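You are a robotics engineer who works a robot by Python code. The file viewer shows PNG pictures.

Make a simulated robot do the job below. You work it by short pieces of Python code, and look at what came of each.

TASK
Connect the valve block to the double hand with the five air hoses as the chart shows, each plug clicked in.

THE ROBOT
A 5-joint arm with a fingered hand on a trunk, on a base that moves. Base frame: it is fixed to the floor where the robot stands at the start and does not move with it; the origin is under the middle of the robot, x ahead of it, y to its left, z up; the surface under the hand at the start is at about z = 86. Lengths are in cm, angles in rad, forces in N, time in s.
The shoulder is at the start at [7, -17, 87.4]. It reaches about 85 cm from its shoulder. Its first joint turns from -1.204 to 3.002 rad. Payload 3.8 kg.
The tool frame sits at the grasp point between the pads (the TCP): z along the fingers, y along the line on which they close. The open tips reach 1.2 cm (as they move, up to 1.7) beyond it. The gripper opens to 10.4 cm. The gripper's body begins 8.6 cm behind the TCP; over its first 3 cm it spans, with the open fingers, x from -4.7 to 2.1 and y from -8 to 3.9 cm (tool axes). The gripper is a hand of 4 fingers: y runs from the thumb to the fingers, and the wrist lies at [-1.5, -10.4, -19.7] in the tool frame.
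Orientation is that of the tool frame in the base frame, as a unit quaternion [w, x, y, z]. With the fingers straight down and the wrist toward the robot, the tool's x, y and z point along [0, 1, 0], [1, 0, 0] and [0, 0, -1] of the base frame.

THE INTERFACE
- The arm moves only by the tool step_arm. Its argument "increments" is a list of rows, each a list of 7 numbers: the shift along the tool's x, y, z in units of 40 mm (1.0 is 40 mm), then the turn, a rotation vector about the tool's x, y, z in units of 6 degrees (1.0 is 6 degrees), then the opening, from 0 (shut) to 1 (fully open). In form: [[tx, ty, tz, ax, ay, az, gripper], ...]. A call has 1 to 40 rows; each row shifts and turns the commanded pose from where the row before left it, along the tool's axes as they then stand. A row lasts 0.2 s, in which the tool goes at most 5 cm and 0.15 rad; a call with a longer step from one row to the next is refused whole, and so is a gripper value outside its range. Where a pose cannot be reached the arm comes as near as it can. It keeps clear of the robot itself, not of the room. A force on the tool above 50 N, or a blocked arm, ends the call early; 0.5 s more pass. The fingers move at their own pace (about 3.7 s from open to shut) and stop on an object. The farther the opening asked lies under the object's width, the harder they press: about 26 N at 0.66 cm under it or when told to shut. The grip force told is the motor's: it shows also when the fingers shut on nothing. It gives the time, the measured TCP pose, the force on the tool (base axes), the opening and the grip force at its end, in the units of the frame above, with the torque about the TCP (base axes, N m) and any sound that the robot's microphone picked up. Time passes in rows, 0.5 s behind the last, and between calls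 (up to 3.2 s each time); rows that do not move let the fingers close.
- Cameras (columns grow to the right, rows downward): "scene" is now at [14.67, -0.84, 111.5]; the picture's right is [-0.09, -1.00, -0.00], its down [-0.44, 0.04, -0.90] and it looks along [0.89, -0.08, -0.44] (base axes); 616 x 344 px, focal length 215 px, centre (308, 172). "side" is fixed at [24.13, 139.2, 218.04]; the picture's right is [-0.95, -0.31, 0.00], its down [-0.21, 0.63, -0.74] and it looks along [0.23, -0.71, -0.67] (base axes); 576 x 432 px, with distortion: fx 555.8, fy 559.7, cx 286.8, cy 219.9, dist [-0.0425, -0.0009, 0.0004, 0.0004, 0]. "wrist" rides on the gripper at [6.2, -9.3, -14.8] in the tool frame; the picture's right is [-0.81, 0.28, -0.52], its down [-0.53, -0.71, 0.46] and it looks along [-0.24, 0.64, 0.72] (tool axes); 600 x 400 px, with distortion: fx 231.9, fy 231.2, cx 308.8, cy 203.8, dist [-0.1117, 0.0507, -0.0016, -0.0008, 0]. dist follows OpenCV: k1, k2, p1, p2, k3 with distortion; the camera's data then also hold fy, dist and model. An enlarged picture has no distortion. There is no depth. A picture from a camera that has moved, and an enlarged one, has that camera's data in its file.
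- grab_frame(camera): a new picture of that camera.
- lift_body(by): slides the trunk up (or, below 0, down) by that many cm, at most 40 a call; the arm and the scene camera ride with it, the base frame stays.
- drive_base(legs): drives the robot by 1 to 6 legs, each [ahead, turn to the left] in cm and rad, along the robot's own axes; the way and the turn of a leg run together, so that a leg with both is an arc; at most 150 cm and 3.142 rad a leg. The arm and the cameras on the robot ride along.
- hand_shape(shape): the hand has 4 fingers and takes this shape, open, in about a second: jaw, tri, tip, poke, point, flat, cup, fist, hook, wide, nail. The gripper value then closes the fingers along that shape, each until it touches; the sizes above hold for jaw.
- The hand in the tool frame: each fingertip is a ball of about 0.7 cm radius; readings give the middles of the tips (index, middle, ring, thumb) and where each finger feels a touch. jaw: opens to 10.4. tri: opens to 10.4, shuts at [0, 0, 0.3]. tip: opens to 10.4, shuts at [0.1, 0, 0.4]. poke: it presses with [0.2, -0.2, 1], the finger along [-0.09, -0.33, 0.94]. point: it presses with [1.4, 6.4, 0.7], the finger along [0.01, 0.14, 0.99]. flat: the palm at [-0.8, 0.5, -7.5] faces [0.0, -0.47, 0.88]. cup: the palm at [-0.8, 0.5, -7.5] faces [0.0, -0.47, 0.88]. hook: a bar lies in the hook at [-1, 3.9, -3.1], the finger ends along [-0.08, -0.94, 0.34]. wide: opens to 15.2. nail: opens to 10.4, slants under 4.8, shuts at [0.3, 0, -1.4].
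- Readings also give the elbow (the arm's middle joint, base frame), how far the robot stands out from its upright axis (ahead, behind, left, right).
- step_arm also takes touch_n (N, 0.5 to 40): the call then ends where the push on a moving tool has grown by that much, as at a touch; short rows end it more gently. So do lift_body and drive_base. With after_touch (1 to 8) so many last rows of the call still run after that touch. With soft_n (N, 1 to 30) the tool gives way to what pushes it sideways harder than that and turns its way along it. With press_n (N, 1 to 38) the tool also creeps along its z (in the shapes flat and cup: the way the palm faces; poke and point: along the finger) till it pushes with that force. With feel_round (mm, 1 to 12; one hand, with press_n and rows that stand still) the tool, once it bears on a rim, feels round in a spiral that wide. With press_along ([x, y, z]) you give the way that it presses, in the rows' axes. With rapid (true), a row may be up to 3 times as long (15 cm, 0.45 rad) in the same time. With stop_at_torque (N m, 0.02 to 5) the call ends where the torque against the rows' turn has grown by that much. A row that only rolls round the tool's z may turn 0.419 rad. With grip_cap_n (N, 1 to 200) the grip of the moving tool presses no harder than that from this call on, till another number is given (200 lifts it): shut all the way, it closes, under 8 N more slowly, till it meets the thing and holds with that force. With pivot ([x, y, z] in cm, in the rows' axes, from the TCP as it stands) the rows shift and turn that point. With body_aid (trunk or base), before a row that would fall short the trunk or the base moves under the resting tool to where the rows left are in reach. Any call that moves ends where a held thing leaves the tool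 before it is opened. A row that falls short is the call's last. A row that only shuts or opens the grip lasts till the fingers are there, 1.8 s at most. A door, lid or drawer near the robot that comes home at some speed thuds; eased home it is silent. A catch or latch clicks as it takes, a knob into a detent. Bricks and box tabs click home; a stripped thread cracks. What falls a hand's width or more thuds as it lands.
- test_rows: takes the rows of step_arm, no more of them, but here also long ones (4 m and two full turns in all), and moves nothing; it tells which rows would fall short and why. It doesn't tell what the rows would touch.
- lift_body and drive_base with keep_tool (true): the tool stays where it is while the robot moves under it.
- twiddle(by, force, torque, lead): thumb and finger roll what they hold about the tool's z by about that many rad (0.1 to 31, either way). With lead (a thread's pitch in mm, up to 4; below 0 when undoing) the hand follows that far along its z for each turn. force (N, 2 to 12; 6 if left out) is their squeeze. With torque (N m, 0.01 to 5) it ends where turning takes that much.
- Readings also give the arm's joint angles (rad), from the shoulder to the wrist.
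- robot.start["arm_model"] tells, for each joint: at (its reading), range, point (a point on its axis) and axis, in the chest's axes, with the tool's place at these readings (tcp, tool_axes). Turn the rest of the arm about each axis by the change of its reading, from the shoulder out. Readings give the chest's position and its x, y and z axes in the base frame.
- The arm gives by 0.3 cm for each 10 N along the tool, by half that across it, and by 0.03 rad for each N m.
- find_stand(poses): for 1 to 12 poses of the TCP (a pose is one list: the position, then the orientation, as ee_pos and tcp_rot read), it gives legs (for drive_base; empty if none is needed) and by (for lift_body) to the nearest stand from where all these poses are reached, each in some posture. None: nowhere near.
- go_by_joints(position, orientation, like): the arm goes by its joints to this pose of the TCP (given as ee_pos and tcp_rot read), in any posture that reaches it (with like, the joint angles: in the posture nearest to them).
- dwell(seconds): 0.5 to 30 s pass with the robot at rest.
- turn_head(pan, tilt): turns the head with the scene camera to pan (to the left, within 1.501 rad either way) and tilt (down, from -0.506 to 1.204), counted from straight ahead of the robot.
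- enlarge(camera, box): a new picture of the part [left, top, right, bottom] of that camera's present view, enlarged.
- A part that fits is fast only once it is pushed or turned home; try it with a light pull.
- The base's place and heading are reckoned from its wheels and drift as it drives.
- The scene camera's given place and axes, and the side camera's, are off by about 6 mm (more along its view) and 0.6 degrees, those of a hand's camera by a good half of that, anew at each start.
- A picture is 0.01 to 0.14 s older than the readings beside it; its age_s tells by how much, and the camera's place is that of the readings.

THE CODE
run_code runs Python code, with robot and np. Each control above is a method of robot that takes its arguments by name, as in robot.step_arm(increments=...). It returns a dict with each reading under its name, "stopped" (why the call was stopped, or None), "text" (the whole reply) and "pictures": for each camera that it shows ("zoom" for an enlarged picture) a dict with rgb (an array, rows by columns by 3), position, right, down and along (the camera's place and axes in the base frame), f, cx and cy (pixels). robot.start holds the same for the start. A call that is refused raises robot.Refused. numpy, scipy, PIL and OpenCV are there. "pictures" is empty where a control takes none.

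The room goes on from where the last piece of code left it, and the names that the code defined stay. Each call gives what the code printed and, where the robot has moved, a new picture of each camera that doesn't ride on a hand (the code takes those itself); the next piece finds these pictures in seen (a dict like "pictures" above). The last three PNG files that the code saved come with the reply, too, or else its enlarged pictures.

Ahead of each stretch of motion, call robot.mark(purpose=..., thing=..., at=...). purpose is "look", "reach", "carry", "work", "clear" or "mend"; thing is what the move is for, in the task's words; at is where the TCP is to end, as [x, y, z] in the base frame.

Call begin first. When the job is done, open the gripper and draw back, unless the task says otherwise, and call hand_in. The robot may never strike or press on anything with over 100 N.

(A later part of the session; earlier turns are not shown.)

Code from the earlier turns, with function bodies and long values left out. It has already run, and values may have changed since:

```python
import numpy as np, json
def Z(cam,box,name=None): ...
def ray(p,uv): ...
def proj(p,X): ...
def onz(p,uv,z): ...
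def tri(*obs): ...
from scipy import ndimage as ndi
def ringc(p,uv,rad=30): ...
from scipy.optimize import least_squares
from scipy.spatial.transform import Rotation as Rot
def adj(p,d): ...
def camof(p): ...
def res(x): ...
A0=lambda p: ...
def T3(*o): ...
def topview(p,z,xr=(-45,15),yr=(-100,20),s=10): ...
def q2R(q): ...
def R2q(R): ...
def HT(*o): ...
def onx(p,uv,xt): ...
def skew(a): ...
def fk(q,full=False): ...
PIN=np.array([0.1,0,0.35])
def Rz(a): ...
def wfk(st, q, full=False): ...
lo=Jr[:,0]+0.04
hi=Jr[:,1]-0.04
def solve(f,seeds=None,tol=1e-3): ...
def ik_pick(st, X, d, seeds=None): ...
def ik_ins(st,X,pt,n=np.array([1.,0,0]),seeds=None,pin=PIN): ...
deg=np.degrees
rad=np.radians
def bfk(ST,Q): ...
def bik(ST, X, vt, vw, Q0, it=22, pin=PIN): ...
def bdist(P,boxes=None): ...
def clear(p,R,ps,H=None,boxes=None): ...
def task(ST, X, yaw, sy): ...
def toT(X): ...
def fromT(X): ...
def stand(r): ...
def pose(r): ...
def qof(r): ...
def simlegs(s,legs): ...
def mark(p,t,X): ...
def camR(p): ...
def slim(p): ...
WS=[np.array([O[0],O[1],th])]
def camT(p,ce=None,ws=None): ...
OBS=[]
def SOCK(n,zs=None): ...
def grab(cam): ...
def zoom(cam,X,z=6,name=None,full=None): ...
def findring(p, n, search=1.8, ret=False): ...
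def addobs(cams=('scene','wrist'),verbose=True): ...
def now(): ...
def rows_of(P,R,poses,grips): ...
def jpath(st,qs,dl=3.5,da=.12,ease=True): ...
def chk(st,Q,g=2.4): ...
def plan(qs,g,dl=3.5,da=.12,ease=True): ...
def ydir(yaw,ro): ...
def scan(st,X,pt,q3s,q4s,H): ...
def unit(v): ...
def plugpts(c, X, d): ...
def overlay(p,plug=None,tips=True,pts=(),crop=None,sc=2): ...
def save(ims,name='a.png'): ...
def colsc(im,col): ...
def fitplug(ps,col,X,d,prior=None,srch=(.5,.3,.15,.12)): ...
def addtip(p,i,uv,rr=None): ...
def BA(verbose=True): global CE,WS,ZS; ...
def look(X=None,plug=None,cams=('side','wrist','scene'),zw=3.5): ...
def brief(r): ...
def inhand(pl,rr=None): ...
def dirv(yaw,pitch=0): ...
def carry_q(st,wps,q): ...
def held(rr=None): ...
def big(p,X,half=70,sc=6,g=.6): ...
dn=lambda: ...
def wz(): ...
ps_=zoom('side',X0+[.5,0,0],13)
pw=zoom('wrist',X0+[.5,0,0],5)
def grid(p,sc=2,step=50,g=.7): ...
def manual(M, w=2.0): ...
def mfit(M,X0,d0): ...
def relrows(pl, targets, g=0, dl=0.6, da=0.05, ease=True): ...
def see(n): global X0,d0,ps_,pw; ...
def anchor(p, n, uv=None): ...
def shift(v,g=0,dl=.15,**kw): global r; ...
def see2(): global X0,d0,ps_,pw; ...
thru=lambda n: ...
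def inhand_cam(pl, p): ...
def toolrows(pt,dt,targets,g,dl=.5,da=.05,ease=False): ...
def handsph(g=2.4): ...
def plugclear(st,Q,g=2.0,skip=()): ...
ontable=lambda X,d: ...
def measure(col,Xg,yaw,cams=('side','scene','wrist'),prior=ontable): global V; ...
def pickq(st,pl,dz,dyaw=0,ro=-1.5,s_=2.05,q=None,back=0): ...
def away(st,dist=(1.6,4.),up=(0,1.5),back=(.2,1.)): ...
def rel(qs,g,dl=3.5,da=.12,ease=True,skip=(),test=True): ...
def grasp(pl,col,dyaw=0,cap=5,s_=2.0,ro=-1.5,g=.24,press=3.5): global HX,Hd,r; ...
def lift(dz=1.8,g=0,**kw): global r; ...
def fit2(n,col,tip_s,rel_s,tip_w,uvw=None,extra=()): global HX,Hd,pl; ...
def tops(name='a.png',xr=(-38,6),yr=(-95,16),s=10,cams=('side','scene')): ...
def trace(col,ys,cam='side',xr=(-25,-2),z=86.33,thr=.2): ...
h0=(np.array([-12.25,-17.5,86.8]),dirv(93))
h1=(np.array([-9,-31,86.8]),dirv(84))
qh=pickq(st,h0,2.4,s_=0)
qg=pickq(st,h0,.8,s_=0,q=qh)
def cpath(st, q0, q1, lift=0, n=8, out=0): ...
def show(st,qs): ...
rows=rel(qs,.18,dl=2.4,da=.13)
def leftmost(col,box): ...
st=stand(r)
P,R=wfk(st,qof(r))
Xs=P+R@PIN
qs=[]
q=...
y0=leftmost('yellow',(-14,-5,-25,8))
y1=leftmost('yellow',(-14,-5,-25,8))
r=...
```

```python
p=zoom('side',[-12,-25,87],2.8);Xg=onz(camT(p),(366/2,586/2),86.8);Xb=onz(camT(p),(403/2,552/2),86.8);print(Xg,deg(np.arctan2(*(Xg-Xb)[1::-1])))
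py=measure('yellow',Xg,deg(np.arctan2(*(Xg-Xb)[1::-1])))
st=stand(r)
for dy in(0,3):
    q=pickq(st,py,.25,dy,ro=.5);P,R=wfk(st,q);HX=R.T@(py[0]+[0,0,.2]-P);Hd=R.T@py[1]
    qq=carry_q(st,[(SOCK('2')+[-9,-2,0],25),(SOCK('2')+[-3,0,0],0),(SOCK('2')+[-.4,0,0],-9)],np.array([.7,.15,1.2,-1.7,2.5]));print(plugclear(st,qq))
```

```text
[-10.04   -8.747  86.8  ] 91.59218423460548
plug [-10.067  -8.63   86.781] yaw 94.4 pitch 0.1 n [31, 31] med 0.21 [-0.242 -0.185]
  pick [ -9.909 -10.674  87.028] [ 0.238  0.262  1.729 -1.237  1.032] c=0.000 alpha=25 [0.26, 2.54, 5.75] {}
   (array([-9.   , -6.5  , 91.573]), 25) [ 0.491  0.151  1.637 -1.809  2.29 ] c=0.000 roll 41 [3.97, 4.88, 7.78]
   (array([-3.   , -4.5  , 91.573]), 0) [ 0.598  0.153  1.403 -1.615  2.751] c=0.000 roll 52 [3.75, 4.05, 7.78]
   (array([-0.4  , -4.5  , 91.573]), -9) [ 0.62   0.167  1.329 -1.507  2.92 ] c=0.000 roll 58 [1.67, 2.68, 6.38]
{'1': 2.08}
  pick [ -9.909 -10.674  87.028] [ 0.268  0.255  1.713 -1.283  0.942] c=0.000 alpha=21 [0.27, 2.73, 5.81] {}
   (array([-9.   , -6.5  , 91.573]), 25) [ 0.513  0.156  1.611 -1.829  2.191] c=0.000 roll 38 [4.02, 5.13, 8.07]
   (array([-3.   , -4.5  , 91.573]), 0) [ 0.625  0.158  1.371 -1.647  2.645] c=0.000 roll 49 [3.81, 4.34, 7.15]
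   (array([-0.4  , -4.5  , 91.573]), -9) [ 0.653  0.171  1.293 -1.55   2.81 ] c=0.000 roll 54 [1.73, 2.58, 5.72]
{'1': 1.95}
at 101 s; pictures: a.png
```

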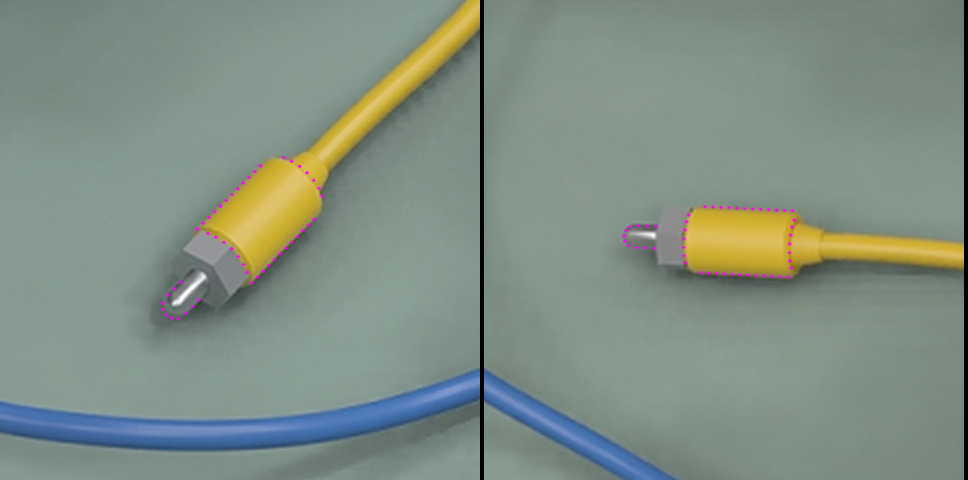

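```python
def task2(ST,pl,n,extra=-10,s_=2.0,zs=None):
    X,pd=pl;left=pd[1]>0;sg=1 if left else -1
    d=unit(np.cross(pd,[0,0,1.]))*sg;Xp=X-s_*pd
    Q,e,p,R,ps=bik(ST,Xp,np.array([0,1.,0]),d,np.array([.4,.3,1.6,-1.5,.4]))
    Qh,eh,*_=bik(ST,Xp+[0,0,4],np.array([0,1.,0]),d,Q,it=14)
    pt=np.einsum('nij,i->nj',R,pd);al=deg(np.arctan2(pt[:,2],np.abs(pt[:,0])));c1=clear(p,R,ps)
    Q2,e2,p2,R2,ps2=bik(ST,SOCK(n)+[-2.4,0,0],pt,dirv(0),np.array([.6,.2,1.3,-1.5,1.8 if left else -1.2]))
    roll=deg(np.arctan2(-R2[:,2,1],-R2[:,1,1]*sg));c2=clear(p2,R2,ps2)
    Q3,e3,*_=bik(ST,SOCK(n)+[-8,0,.5],pt,dirv(10*sg),Q2,it=14)
    Q4,e4,*_=bik(ST,SOCK(n)+[-2.4,0,0],pt,dirv(extra*sg),Q2,it=14)
    mg=np.minimum(np.minimum(Q2-lo,hi-Q2).min(1),np.minimum(Q-lo,hi-Q).min(1))
    return dict(ok=(e<.05)&(eh<.3)&(e2<.05)&(e3<.5)&(e4<.1),al=al,roll=roll,Q=Q,Q2=Q2,c1=c1,c2=c2,mg=mg)
def cands(st,A=(0,),D=np.arange(-12,25,4),B=np.arange(-.6,.31,.1),Hs=(-8,0,8,14)):
    L=[(a,d,b_,h) for a in A for d in D for b_ in B for h in Hs if not(d==0 and a!=0)]
    return np.array(L),np.array([np.r_[simlegs(st,[[0,a],[d,b_]]),st[3]+h] for a,d,b_,h in L])
def best(st,pl,n,alr,L,ST,k=12,wm=1.):
    t=task2(ST,pl,n);g=t['ok']&(t['al']>alr[0])&(t['al']<alr[1])&(t['c1'][2]>1.2)&(t['c2'][2]>1.2)&(t['c2'][1]>.3)&(t['mg']>.04)&(ST[:,0]<-50)
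    cost=np.abs(t['roll'])+wm*(10*np.abs(L[:,0])+3*(L[:,0]!=0)+.35*np.abs(L[:,1])+8*np.abs(L[:,2])+.25*np.abs(L[:,3])+2*(L[:,3]!=0));cost[~g]=1e9
    for i in np.argsort(cost)[:k]:
        if g[i]:print(L[i].round(2),ST[i].round(2),'al %.0f roll %.0f'%(t['al'][i],t['roll'][i]),t['Q'][i].round(2),t['Q2'][i].round(2))
L,ST=cands(st,A=(0,.3,.6))
best(st,py,'2',(6,22),L,ST)
print('green');best(st,(np.array([-19.4,-20.3,86.8]),dirv(97)),'4',(6,25),L,ST)
print('red');L,ST=cands(st,A=(0,.3,.6,.9,1.2),D=np.arange(8,45,4),B=np.arange(-1.4,.31,.15));best(st,(np.array([-21.4,7,86.8]),dirv(90)),'3',(6,25),L,ST)
```

```text
[0.  0.  0.3 8. ] [-67.   -42.13   1.22 135.36] al 11 roll 21 [ 0.05  0.55  1.6  -1.25  1.29] [ 0.84  0.45  0.65 -1.66  2.53]
[ 0.3 -4.  -0.   0. ] [-68.35 -45.89   1.22 127.36] al 6 roll 25 [ 0.26  0.54  1.63 -1.52  1.14] [ 1.09  0.46  0.48 -1.7   2.43]
[0.  8.  0.2 8. ] [-62.85 -35.31   1.12 135.36] al 19 roll 25 [-0.18  0.54  1.85 -1.14  1.41] [ 0.47  0.39  1.33 -1.86  2.68]
[ 0.3  8.  -0.1  8. ] [-63.91 -34.75   1.12 135.36] al 13 roll 20 [-0.14  0.54  1.82 -1.22  1.33] [ 0.56  0.4   1.18 -1.89  2.57]
[ 0.  -4.   0.2  0. ] [-69.07 -45.54   1.12 127.36] al 14 roll 32 [ 0.29  0.45  1.62 -1.4   1.11] [ 0.96  0.37  0.75 -1.68  2.53]
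[0.  4.  0.2 8. ] [-64.92 -38.72   1.12 135.36] al 18 roll 28 [-0.05  0.49  1.73 -1.14  1.32] [ 0.58  0.37  1.15 -1.74  2.66]
[ 0.  -4.   0.3  8. ] [-68.89 -45.64   1.22 135.36] al 13 roll 29 [ 0.16  0.52  1.46 -1.17  1.26] [ 0.96  0.44  0.42 -1.42  2.56]
[ 0.6 -4.  -0.3  0. ] [-67.77 -46.04   1.22 127.36] al 7 roll 25 [ 0.25  0.54  1.66 -1.52  1.16] [ 1.04  0.45  0.56 -1.74  2.45]
[0.  0.  0.1 0. ] [-67.   -42.13   1.02 127.36] al 19 roll 38 [ 0.22  0.38  1.75 -1.36  1.09] [ 0.76  0.28  1.14 -1.76  2.61]
[0.  0.  0.2 8. ] [-67.   -42.13   1.12 135.36] al 19 roll 33 [ 0.07  0.46  1.59 -1.1   1.26] [ 0.68  0.35  0.96 -1.59  2.68]
[ 0.3  4.  -0.1  8. ] [-65.45 -38.44   1.12 135.36] al 16 roll 26 [-0.03  0.5   1.71 -1.17  1.29] [ 0.62  0.38  1.08 -1.75  2.62]
[ 0.3 -4.  -0.   8. ] [-68.35 -45.89   1.22 135.36] al 15 roll 29 [ 0.14  0.51  1.48 -1.15  1.29] [ 0.9   0.43  0.54 -1.47  2.6 ]
green
[ 0.  -8.   0.2  0. ] [-71.14 -48.96   1.12 127.36] al 8 roll 25 [ 0.02  0.51  2.01 -1.6   1.16] [ 1.    0.45  0.64 -1.75  2.38]
[ 0.  -8.   0.3  8. ] [-70.79 -49.14   1.22 135.36] al 13 roll 23 [-0.2   0.59  1.87 -1.25  1.43] [ 0.87  0.5   0.54 -1.55  2.5 ]
[ 0.3 -8.  -0.1  0. ] [-70.08 -49.51   1.12 127.36] al 11 roll 26 [-0.01  0.5   2.04 -1.56  1.19] [ 0.92  0.43  0.8  -1.8   2.44]
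[ 0.  -8.   0.1  0. ] [-71.49 -48.75   1.02 127.36] al 15 roll 32 [ 0.05  0.41  1.99 -1.47  1.09] [ 0.91  0.35  0.85 -1.7   2.47]
[  0.  -12.    0.2   0. ] [-73.22 -52.37   1.12 127.36] al 10 roll 32 [ 0.12  0.48  1.89 -1.53  1.12] [ 1.17  0.44  0.31 -1.47  2.4 ]
[ 0. -4. -0.  0.] [-69.4  -45.33   0.92 127.36] al 19 roll 37 [-0.02  0.33  2.08 -1.41  1.03] [ 0.75  0.27  1.17 -1.76  2.53]
[ 0.  -8.   0.2  8. ] [-71.14 -48.96   1.12 135.36] al 20 roll 31 [-0.15  0.5   1.83 -1.11  1.35] [ 0.76  0.41  0.79 -1.5   2.61]
[  0.6 -12.   -0.3   0. ] [-69.33 -53.86   1.22 127.36] al 11 roll 25 [ 0.01  0.54  2.   -1.58  1.28] [ 0.98  0.48  0.66 -1.74  2.49]
[  0.  -12.    0.1   0. ] [-73.73 -52.06   1.02 127.36] al 17 roll 38 [ 0.15  0.38  1.86 -1.41  1.06] [ 1.05  0.33  0.56 -1.47  2.49]
[ 0.  -4.   0.1  8. ] [-69.24 -45.44   1.02 135.36] al 24 roll 37 [-0.21  0.44  1.9  -1.02  1.29] [ 0.59  0.34  1.12 -1.55  2.68]
[ 0.   4.  -0.1  0. ] [-64.43 -39.06   0.82 127.36] al 21 roll 41 [-0.21  0.27  2.27 -1.36  0.98] [ 0.52  0.2   1.58 -1.88  2.55]
[  0.3 -12.   -0.1   0. ] [-71.63 -53.2    1.12 127.36] al 15 roll 32 [ 0.08  0.46  1.93 -1.48  1.18] [ 1.    0.4   0.65 -1.61  2.5 ]
red
at 101 s; pictures: none, as the robot has not moved
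```

```python
def newstand():
    WS.append(WS[-1].copy());addobs(verbose=False);BA(False);print('stand',stand(r),[(o[0]['cam'],''.join(o[1])) for o in OBS if o[0]['k']==len(WS)-1])
mark('mend','yellow air hose plug',py[0]-2*py[1])
r=robot.lift_body(by=8);brief(r)
r=robot.drive_base(legs=[[0,.28]]);brief(r)
newstand();st=stand(r)
py=measure('yellow',py[0],94)
q=pickq(st,py,.25,0,ro=.5);P,R=wfk(st,q);HX=R.T@(py[0]+[0,0,.2]-P);Hd=R.T@py[1]
qq=carry_q(st,[(SOCK('2')+[-9,-2,0],25),(SOCK('2')+[-3,0,0],0),(SOCK('2')+[-.4,0,0],0),(SOCK('2')+[-.4,0,0],-9)],np.array([.7,.15,1.2,-1.7,2.5]));print(plugclear(st,qq))
```

```text
stop  | pinch [ -8.936 -31.17   95.053] q [ 0.07   0.572  1.953 -1.773  1.033] h 135.27 F [-0.2  0.2 -0.4] gap 0.0 grip 3.2 {}
stop  | pinch [-14.55  -14.993  95.032] q [ 0.07   0.574  1.951 -1.772  1.035] h 135.33 F [ 0.7  0.7 -0.5] gap 0.0 grip 3.1 {}
cost 19.7 159 ZS 91.6 W [90.746 41.214 -0.343]
stand [-66.994 -42.338   1.216 135.33 ] [('scene', '5'), ('scene', 'ABCDE'), ('wrist', '1234')]
plug [-10.007  -8.611  86.778] yaw 94.3 pitch 0.0 n [31, 5, 31] med 0.11 [-0.395  0.445 -0.165]
  pick [ -9.852 -10.655  87.027] [ 0.041  0.545  1.614 -1.222  1.315] c=0.000 alpha=13 [0.29, 2.86, 7.38] {}
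   (array([-9.   , -6.5  , 91.602]), 25) [ 0.431  0.411  1.396 -1.895  2.27 ] c=0.000 roll 19 [4.48, 6.45, 10.65]
   (array([-3.   , -4.5  , 91.602]), 0) [ 0.721  0.41   0.892 -1.762  2.603] c=0.000 roll 22 [4.32, 4.37, 6.58]
   (array([-0.4  , -4.5  , 91.602]), 0) [ 0.798  0.436  0.734 -1.665  2.565] c=0.000 roll 23 [1.72, 1.77, 4.04]
   (array([-0.4  , -4.5  , 91.602]), -9) [ 0.855  0.425  0.634 -1.646  2.714] c=0.000 roll 24 [1.57, 1.71, 4.64]
{'1': 1.23}
at 108 s; pictures: scene, side, a.png
```

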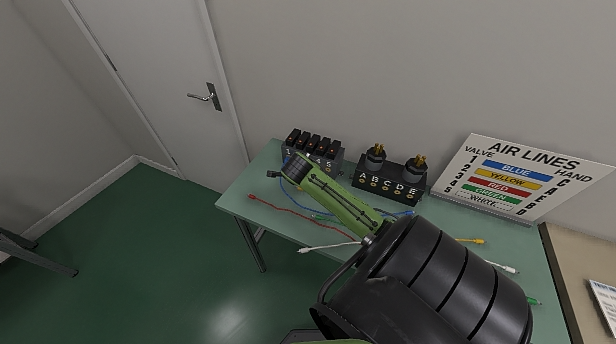

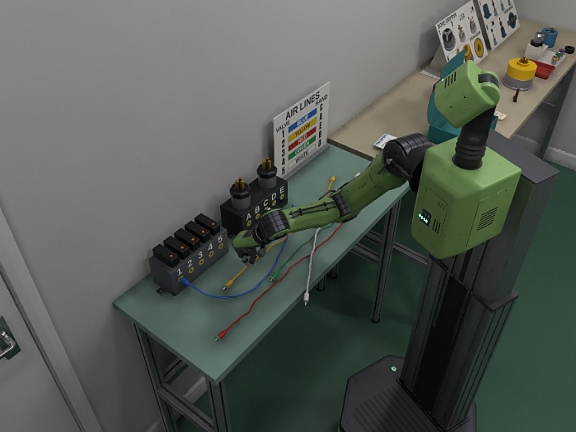

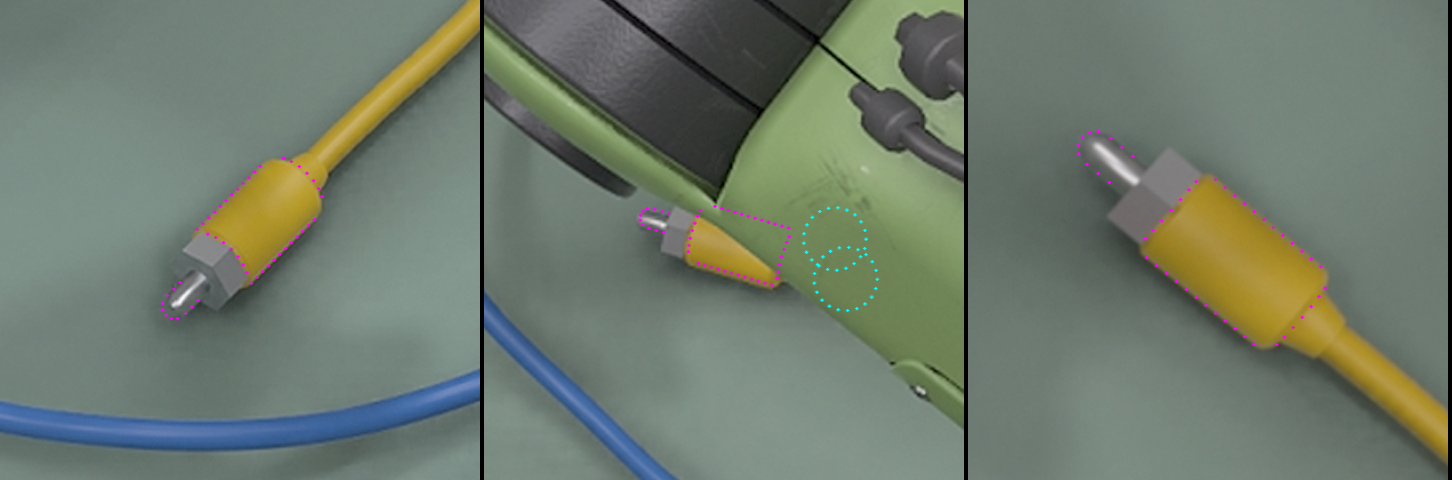

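```python
qh=pickq(st,py,3,ro=.5);qg=pickq(st,py,1.3,ro=.5,q=qh)
rows=rel(cpath(st,qof(r),qh,1,n=4)+[qg],.24,dl=1.8)
mark('mend','yellow air hose plug',wfk(st,qg)[0]-[0,0,1])
r=robot.step_arm(increments=rows);brief(r)
py=measure('yellow',py[0],94,cams=('side','wrist'));inhand(py)
if grasp(py,'yellow',cap=8,ro=.5,s_=1.9,press=4):
    i1=wz()
    mark('carry','yellow air hose plug to valve 2',SOCK('2')+[-4.5,0,0])
    lift(1.5);i2=wz()
    save([i1['rgb'],i2['rgb'],np.abs(i1['rgb'].astype(int)-i2['rgb']).clip(0,60).astype(np.uint8)*4],'b.png')
V=look(held()[0],held())
```

```text
pick [ -9.852 -10.655  89.777] [ 0.089  0.554  1.671 -1.375  1.25 ] c=0.000 alpha=9 [3.04, 5.58, 8.14] {}
  pick [ -9.852 -10.655  88.077] [ 0.06   0.548  1.637 -1.284  1.289] c=0.000 alpha=11 [1.34, 3.91, 7.57] {}
8 rows; clear [1.34, 3.91, 7.57] {} every row is in reach
stop  | pinch [ -9.683 -10.829  88.006] q [ 0.058  0.55   1.637 -1.281  1.292] h 135.33 F [-0.4  0.9  0.5] gap 2.69 grip 0.0 {}
plug [-9.98  -8.727 86.528] yaw 94.3 pitch -0.0 n [20, 26] med 0.13 [2.485 0.369]
in hand: hex front [ 1.896 -0.156  2.205] dir [ 0.981 -0.001  0.192] alpha 11.1 beta -0.0 ahead of pinch 2.12 axis off [-0.283 -0.154  1.448]
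  pick [ -9.837 -10.621  86.828] [ 0.038  0.544  1.609 -1.206  1.322] c=0.000 alpha=13 [0.09, 2.65, 7.34] {}
3 rows; clear [0.09, 2.65, 7.34] {} 
stop  | pinch [ -9.949 -10.646  86.982] q [ 0.04   0.541  1.611 -1.213  1.318] h 135.37 F [-0.9 -1.6  3.6] gap 2.69 grip 0.1 {'touch': [None, None, None, [-0.6, -2.25, 1.06]]}
stop  | pinch [ -9.952 -10.604  87.052] q [ 0.04   0.541  1.611 -1.213  1.316] h 135.44 F [-0.6 -1.1  6.2] gap 2.38 grip 0.1 {'mean force': [-0.07, -1.07, 4.41], 'touch': [None, None, None, [-0.59, -2.01, 1.19]]}
stop  | pinch [ -9.961 -10.64   86.842] q [ 0.04   0.541  1.613 -1.215  1.318] h 135.38 F [-0.3  1.1  3. ] gap 0.9 grip 8.0 {'mean force': [-0.44, 0.66, 2.83], 'touch': [[0.11, 0.76, 0.53], None, None, [-0.09, -0.82, 0.64]]}
[[0.12, 1.35, 0.36], [-0.8, -0.31, -5.56], [-2.52, -0.59, -6.32], [0.11, -1.2, 0.31]]
stop  | pinch [-10.005 -10.646  88.212] q [ 0.031  0.56   1.658 -1.246  1.33 ] h 135.43 F [ 0.6 -0.2 -1. ] gap 1.1 grip 3.7 {'touch': [[0.04, 0.83, 0.43], None, None, [-0.06, -0.55, 0.43]]}
[[0.09, 1.21, 0.47], [-0.81, -0.4, -5.49], [-2.52, -0.59, -6.32], [0.02, -1.21, 0.27]]
at 116 s; pictures: scene, side, b.png, a.png
```

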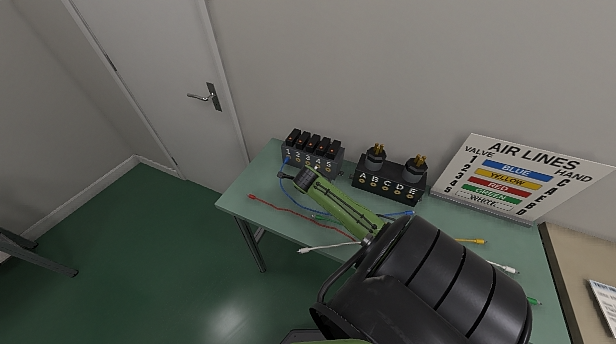

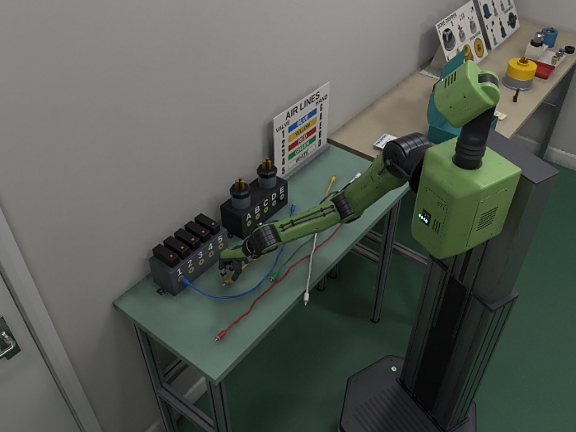

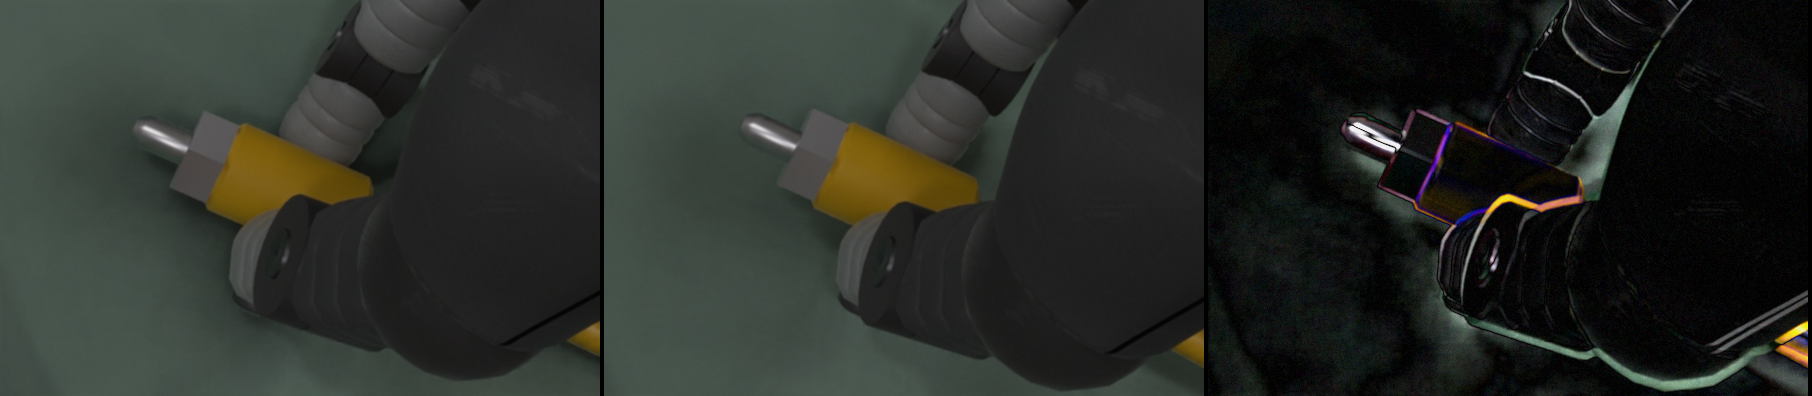

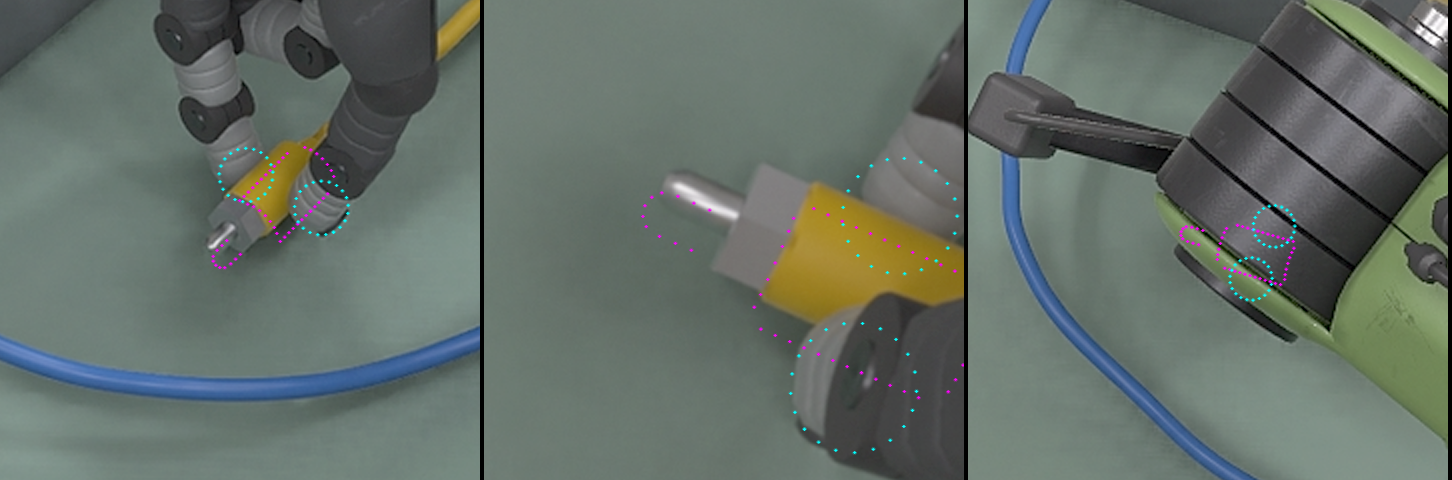

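```python
pl=fitplug([V['wrist']],'yellow',*held(),prior=lambda X,d:np.r_[(X-held()[0])/.2,d[2]/.02,((X-1.9*d-pose(r)[0])@pose(r)[1][:,1]-.05)/.02]);HX,Hd=inhand(pl)
st=stand(r)
qs=carry_q(st,[((-9.5,-6.8,91.8),58),((-7,-5,92.2),15),(SOCK('2')+[-2.2,-.08,0],-3)],qof(r))
rows=rel(qs,0,dl=1.6,da=.1)
mark('carry','yellow air hose plug to valve 2',wfk(st,qs[-1])[0])
r=robot.step_arm(increments=rows);brief(r);print(r['fingertips'])
i3=wz();save([i2['rgb'],i3['rgb']],'c.png')
see('2')
```

```text
plug [-10.063  -8.806  88.444] yaw 93.2 pitch 0.1 n [23] med 0.08 [-0.902]
in hand: hex front [1.944 0.085 0.548] dir [0.973 0.018 0.228] alpha 13.2 beta 1.0 ahead of pinch 1.84 axis off [ 0.051  0.052 -0.222]
   ((-9.5, -6.8, 91.8), 58) [ 0.291  0.471  1.556 -1.711  1.75 ] c=0.000 roll 12 [4.58, 6.29, 8.97]
   ((-7, -5, 92.2), 15) [ 0.536  0.4    1.234 -1.852  2.402] c=0.000 roll 21 [4.78, 6.66, 9.33]
   (array([-2.2  , -4.58 , 91.602]), -3) [ 0.745  0.414  0.831 -1.714  2.637] c=0.000 roll 23 [3.35, 3.5, 5.81]
20 rows; clear [1.79, 3.5, 5.81] {'1': 1.93} every row is in reach
stop  | pinch [-3.99  -4.452 91.289] q [ 0.745  0.415  0.833 -1.717  2.632] h 135.43 F [ 0.4  0.7 -0.1] gap 0.83 grip 3.8 {'touch': [[0.07, 0.83, 0.54], None, None, [0.04, -0.54, 0.37]]}
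[[0.1, 1.3, 0.47], [-0.81, -0.4, -5.49], [-2.53, -0.56, -6.15], [0.02, -1.21, 0.27]]
[-2.157 -4.681 91.473] [ 0.999 -0.049 -0.003] (array([197.752, 163.997]), array([-0.008,  0.001]), np.float64(1.1076772861825244), 63) None
at 122 s; pictures: scene, side, c.png, a.png, b.png
```

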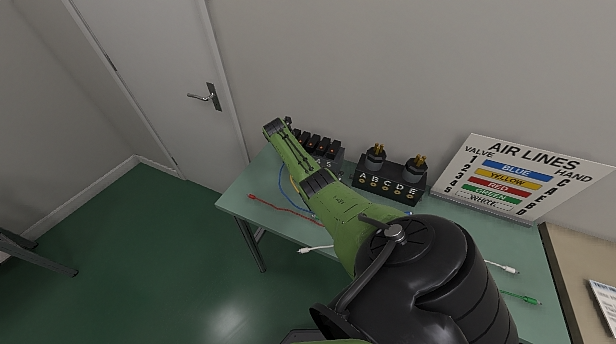

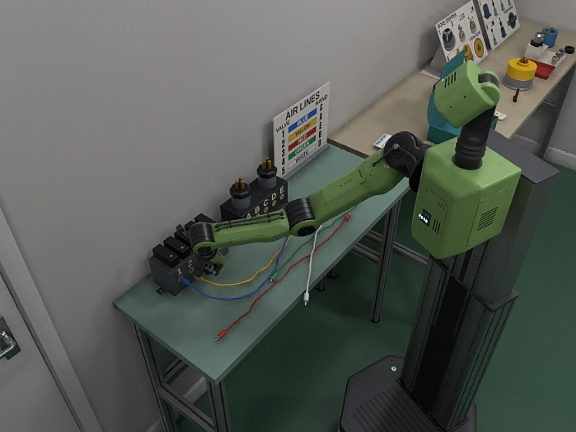

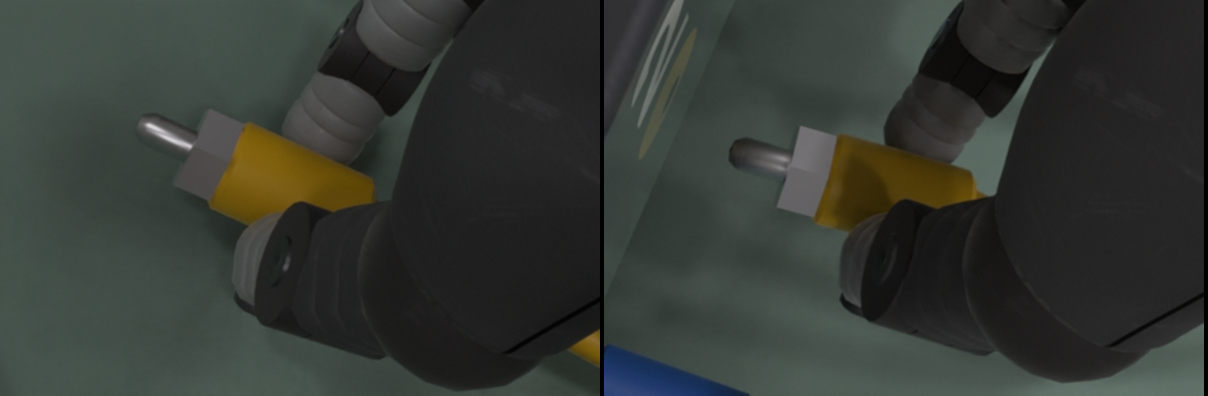

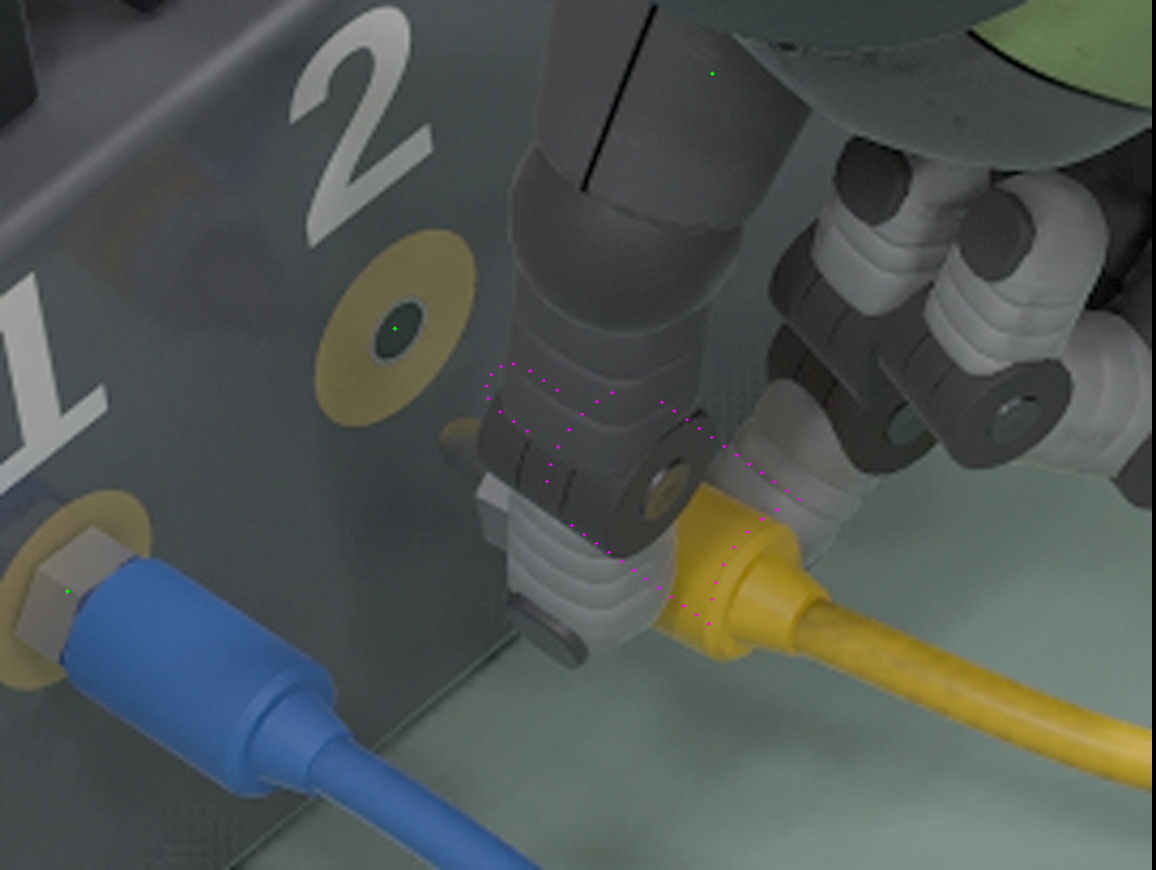

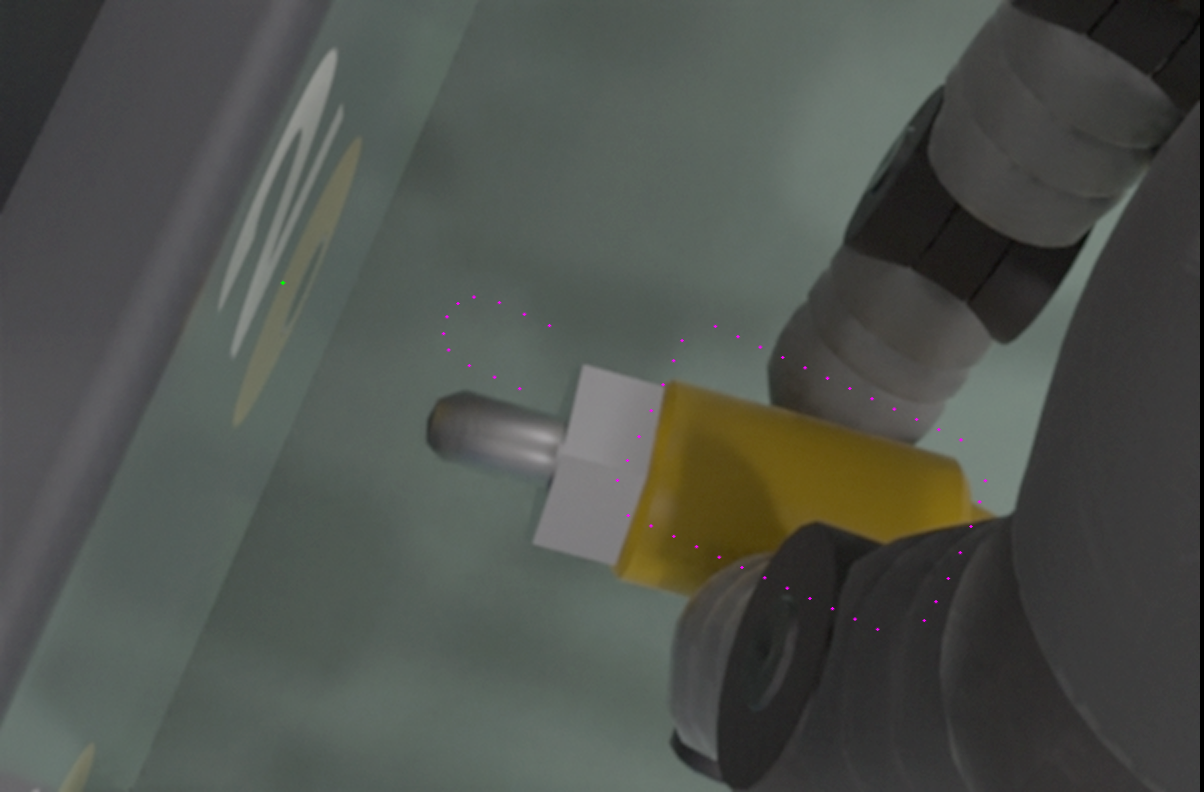

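```python
pl=fit2('2','yellow',(466,445),(812,626),(463,428),uvw=(297/2,282/2))
i4=wz();save([i3['rgb'],i4['rgb'],np.abs(i3['rgb'].astype(int)-i4['rgb']).clip(0,60).astype(np.uint8)*4],'b.png')
inhand_cam(pl,pw);
```

```text
anchor side [ 0.001  0.007 -0.003]
anchor wrist [0.088 0.043 0.003]
plug [-2.178 -4.084 91.229] yaw 6.9 pitch 3.1 n [22] med 0.23 [-1.066]
in hand: hex front [ 1.799 -0.367  0.985] dir [ 0.958 -0.16   0.239] alpha 14.0 beta -9.2 ahead of pinch 1.84 axis off [-0.061 -0.073  0.196]
[-0.674  0.161 -2.621 -0.032 -3.909 -0.217] tip [-1.186  0.537 -0.318]
in hand: hex front [ 1.718 -0.324  0.95 ] dir [ 0.958 -0.16   0.239] alpha 14.0 beta -9.2 ahead of pinch 1.74 axis off [-0.053 -0.045  0.183]
at 126 s; pictures: c.png, b.png
```

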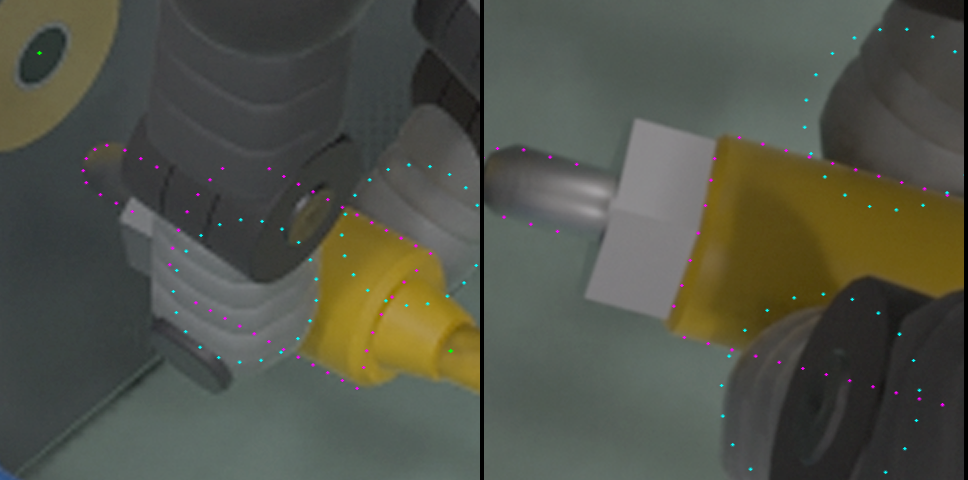

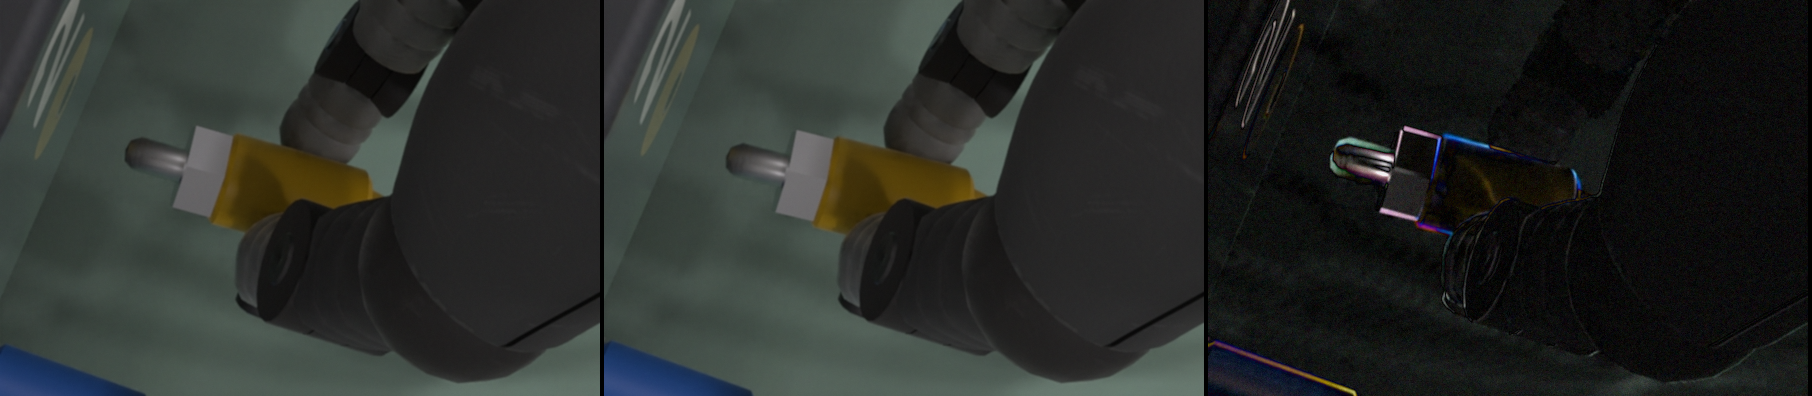

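```python
i5=wz()
def track(col,p,hx,hd):
    # in-hand pose from the wrist picture alone; the pinch keeps the axis midway between the tips
    P,R=pose(r);s=(hx-PIN)@hd;y0=(hx-s*hd)[1];a0=np.arctan2(hd[2],abs(hd[0]))
    def pr(X,d):
        x=R.T@(X-P);e=R.T@d;return [((x-s*e)[1]-y0)/.005,(np.arctan2(e[2],abs(e[0]))-a0)/.01]
    X,d=fitplug([p],col,P+R@hx,R@hd,prior=pr,srch=(.3,.15,.12));return inhand((X,d))
hx0,hd0=inhand_cam(pl,pw)
hxa,hda=track('yellow',i3,hx0,hd0);hxb,hdb=track('yellow',i5,hx0,hd0)
P,R=pose(r);pl2=(pl[0]+1.7*R@(hxb-hxa),unit(pl[1]+1.7*R@(hdb-hda)));print(pl2)
assert np.linalg.norm(pl2[0]-pl[0])<.35
HX,Hd=inhand(pl2);dd=dirv(2.5,1.5);S=SOCK('2')
rows,end=relrows(pl2,[(S+[-.4,0,0]-dd,dd)],dl=.45,da=.045,ease=False)
v=(Rot.from_matrix(R)*Rot.from_rotvec(np.sum(np.array(rows)[:,3:6],0)*rad(6))).inv().apply([1,0,0])
rows+=[[*map(float,v*s_/4),0,0,0,0] for s_ in(.15,.3,.3,.3)]
mark('work','yellow air hose plug into valve 2',end+[1,0,0])
r=robot.step_arm(increments=rows,touch_n=4,grip_cap_n=10);brief(r);print(r['fingertips'])
see('2')
```

```text
in hand: hex front [ 1.718 -0.324  0.95 ] dir [ 0.958 -0.16   0.239] alpha 14.0 beta -9.2 ahead of pinch 1.74 axis off [-0.053 -0.045  0.183]
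plug [-2.262 -4.165 91.258] yaw 6.2 pitch 2.8 n [22] med 0.21 [-1.156]
in hand: hex front [ 1.733 -0.302  0.908] dir [ 0.96  -0.147  0.24 ] alpha 14.0 beta -8.5 ahead of pinch 1.74 axis off [-0.042 -0.044  0.139]
plug [-2.236 -4.024 91.168] yaw 9.2 pitch 4.1 n [22] med 0.15 [-1.267]
in hand: hex front [ 1.722 -0.397  1.048] dir [ 0.95  -0.202  0.237] alpha 14.0 beta -11.6 ahead of pinch 1.79 axis off [-0.076 -0.036  0.274]
(array([-2.133, -3.844, 91.077]), array([0.975, 0.205, 0.092]))
in hand: hex front [ 1.78  -0.529  1.222] dir [ 0.939 -0.252  0.233] alpha 14.0 beta -14.6 ahead of pinch 1.91 axis off [-0.118 -0.046  0.425]
to [ 0.904  0.42   0.562 -1.695  2.729] 5 rows [2.28, 2.35, 5.33]
stop  | pinch [-2.559 -4.931 92.066] q [ 0.932  0.431  0.506 -1.655  2.712] h 135.34 F [-4.  -0.4  0.7] gap 0.99 grip 8.4 {'touch': [[-0.06, 0.87, 0.52], None, None, [0.06, -0.75, 0.53]]}
[[0.09, 1.3, 0.44], [-0.83, -0.31, -5.52], [-2.51, -0.47, -6.32], [0.02, -1.21, 0.27]]
[-0.645 -4.63  91.732] [0.998 0.048 0.029] None None
at 132 s; pictures: scene, side, a.png, b.png
```

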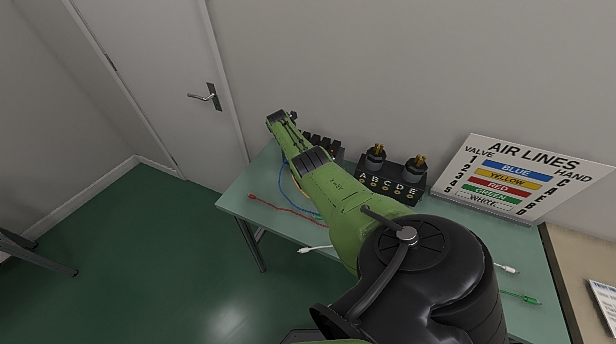

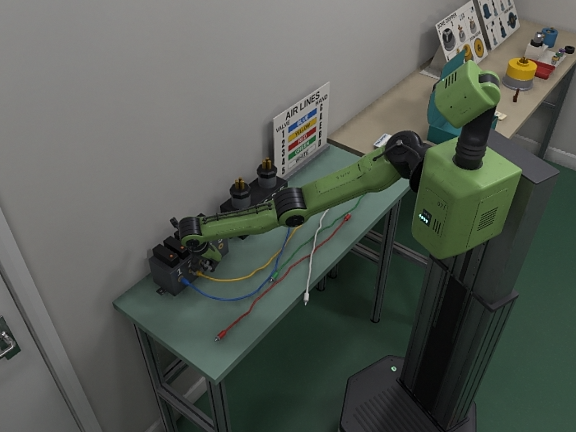

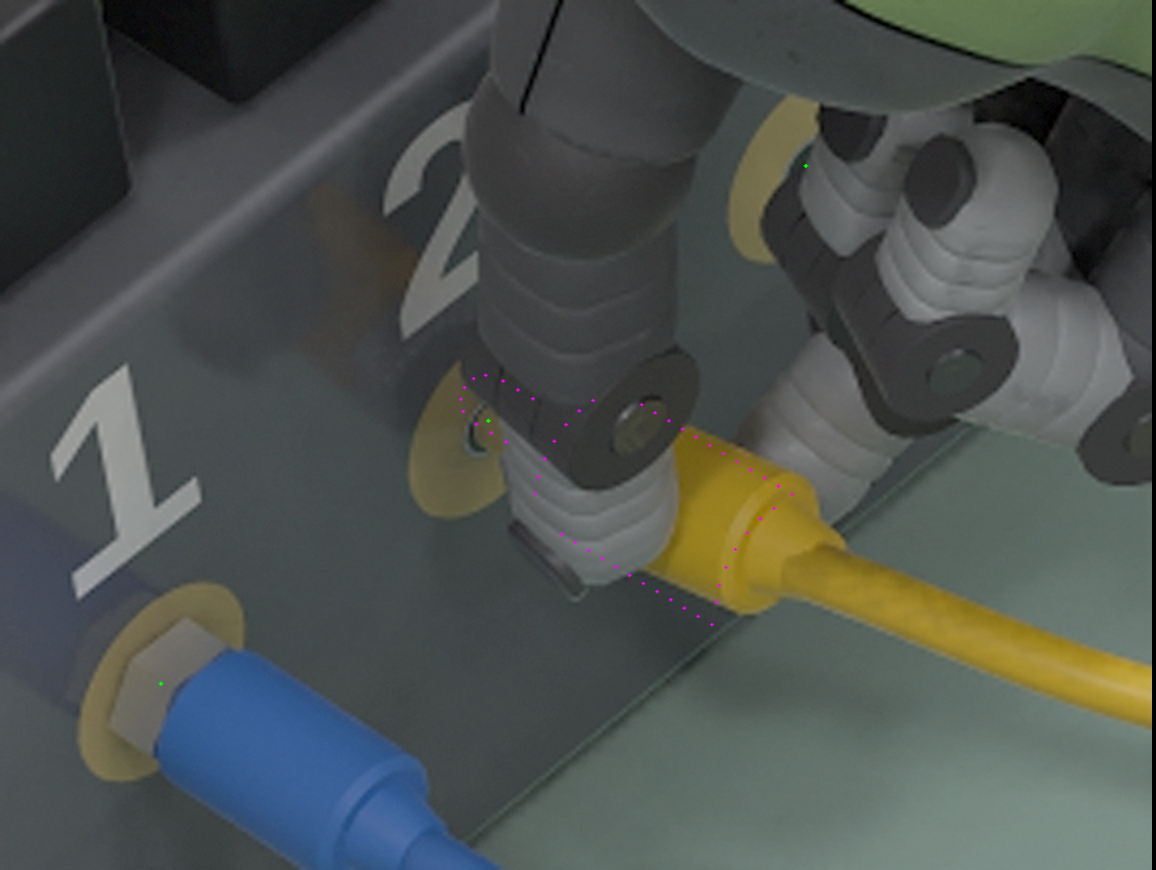

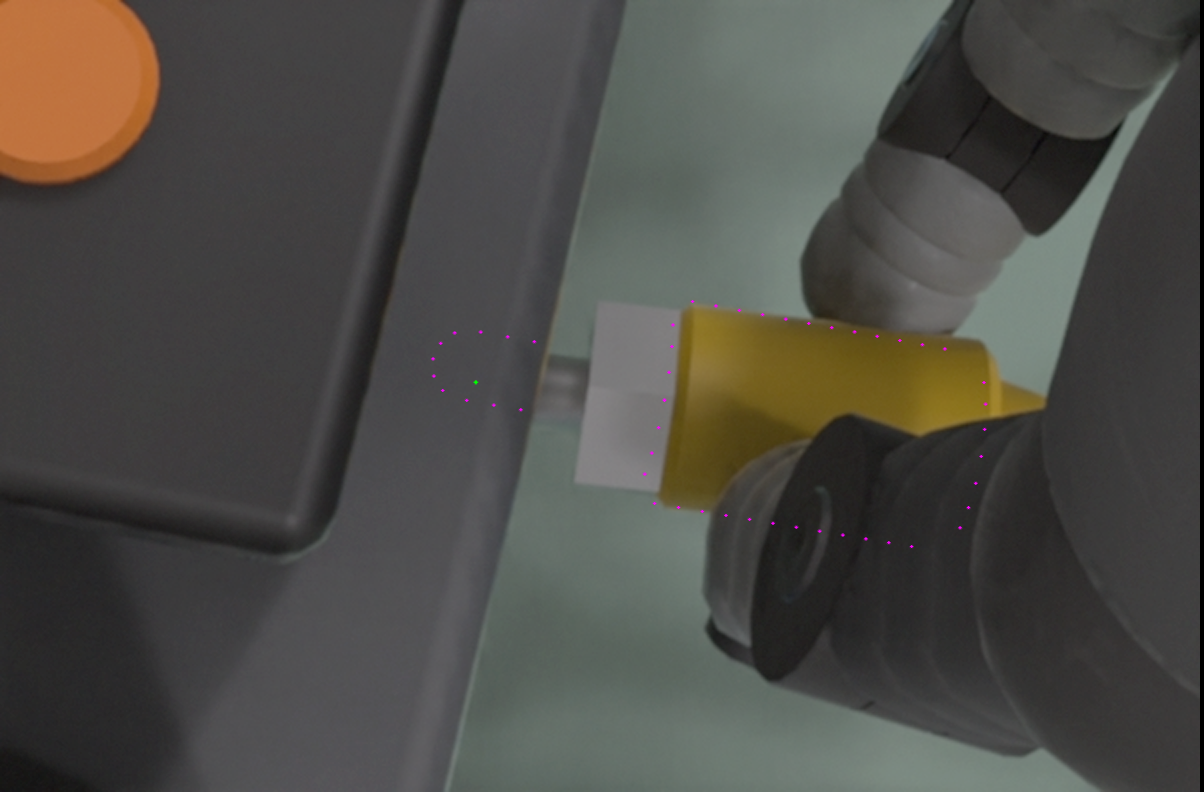

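```python
M=[(ps_,-3.5,(815,570))];fm=manual(M)
pl=fitplug([pw],'yellow',*held(),prior=lambda X,d:np.r_[fm(X,d),.3*thru('2')(X,d)],srch=(.3,.15,.12));HX,Hd=inhand(pl)
s=(HX-PIN)@Hd;Xp=pl[0]-s*pl[1];e=SOCK('2')-Xp;print('pinch point of the axis',Xp,e,fm(*pl))
assert abs(e[1])<.6 and abs(e[2])<.5
shift([.12,e[1],e[2]],dl=.2,touch_n=6)
shift([.4,0,0],dl=.14,touch_n=5);see('2')
```

```text
plug [-0.8   -4.585 91.666] yaw 5.2 pitch -4.5 n [21] med 0.17 [-1.183]
in hand: hex front [ 1.611 -0.514  1.259] dir [ 0.905 -0.251  0.344] alpha 20.8 beta -14.5 ahead of pinch 1.81 axis off [-0.126 -0.061  0.287]
pinch point of the axis [-2.596 -4.749 91.806] [ 2.596  0.249 -0.204] [ 4.596 -0.038]
to [ 0.95   0.43   0.466 -1.625  2.711] 2 rows [1.41, 1.49, 4.41]
stop  | pinch [-2.567 -4.669 92.046] q [ 0.937  0.429  0.494 -1.648  2.712] h 135.34 F [-4.  -0.5  0.7] gap 0.93 grip 9.9 {'touch': [[-0.03, 0.78, 0.56], None, None, [0.0, -0.59, 0.37]], 'out of reach, approached as far as the arm can': 'row 2 (row 2: the arm is stretched; short by 0.4 cm and 0.0 rad)'}
to [ 0.956  0.434  0.455 -1.622  2.705] 3 rows [1.19, 1.26, 4.21]
stop  | pinch [-2.151 -4.709 92.075] q [ 0.974  0.435  0.421 -1.607  2.707] h 135.37 F [-6.8 -1.6  0.6] gap 0.92 grip 10.0 {'touch': [[-0.09, 0.85, 0.46], None, None, [-0.07, -0.6, 0.35]]}
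[-0.394 -4.375 91.661] [ 0.993  0.082 -0.087] None None
at 134 s; pictures: scene, side, a.png, b.png
```

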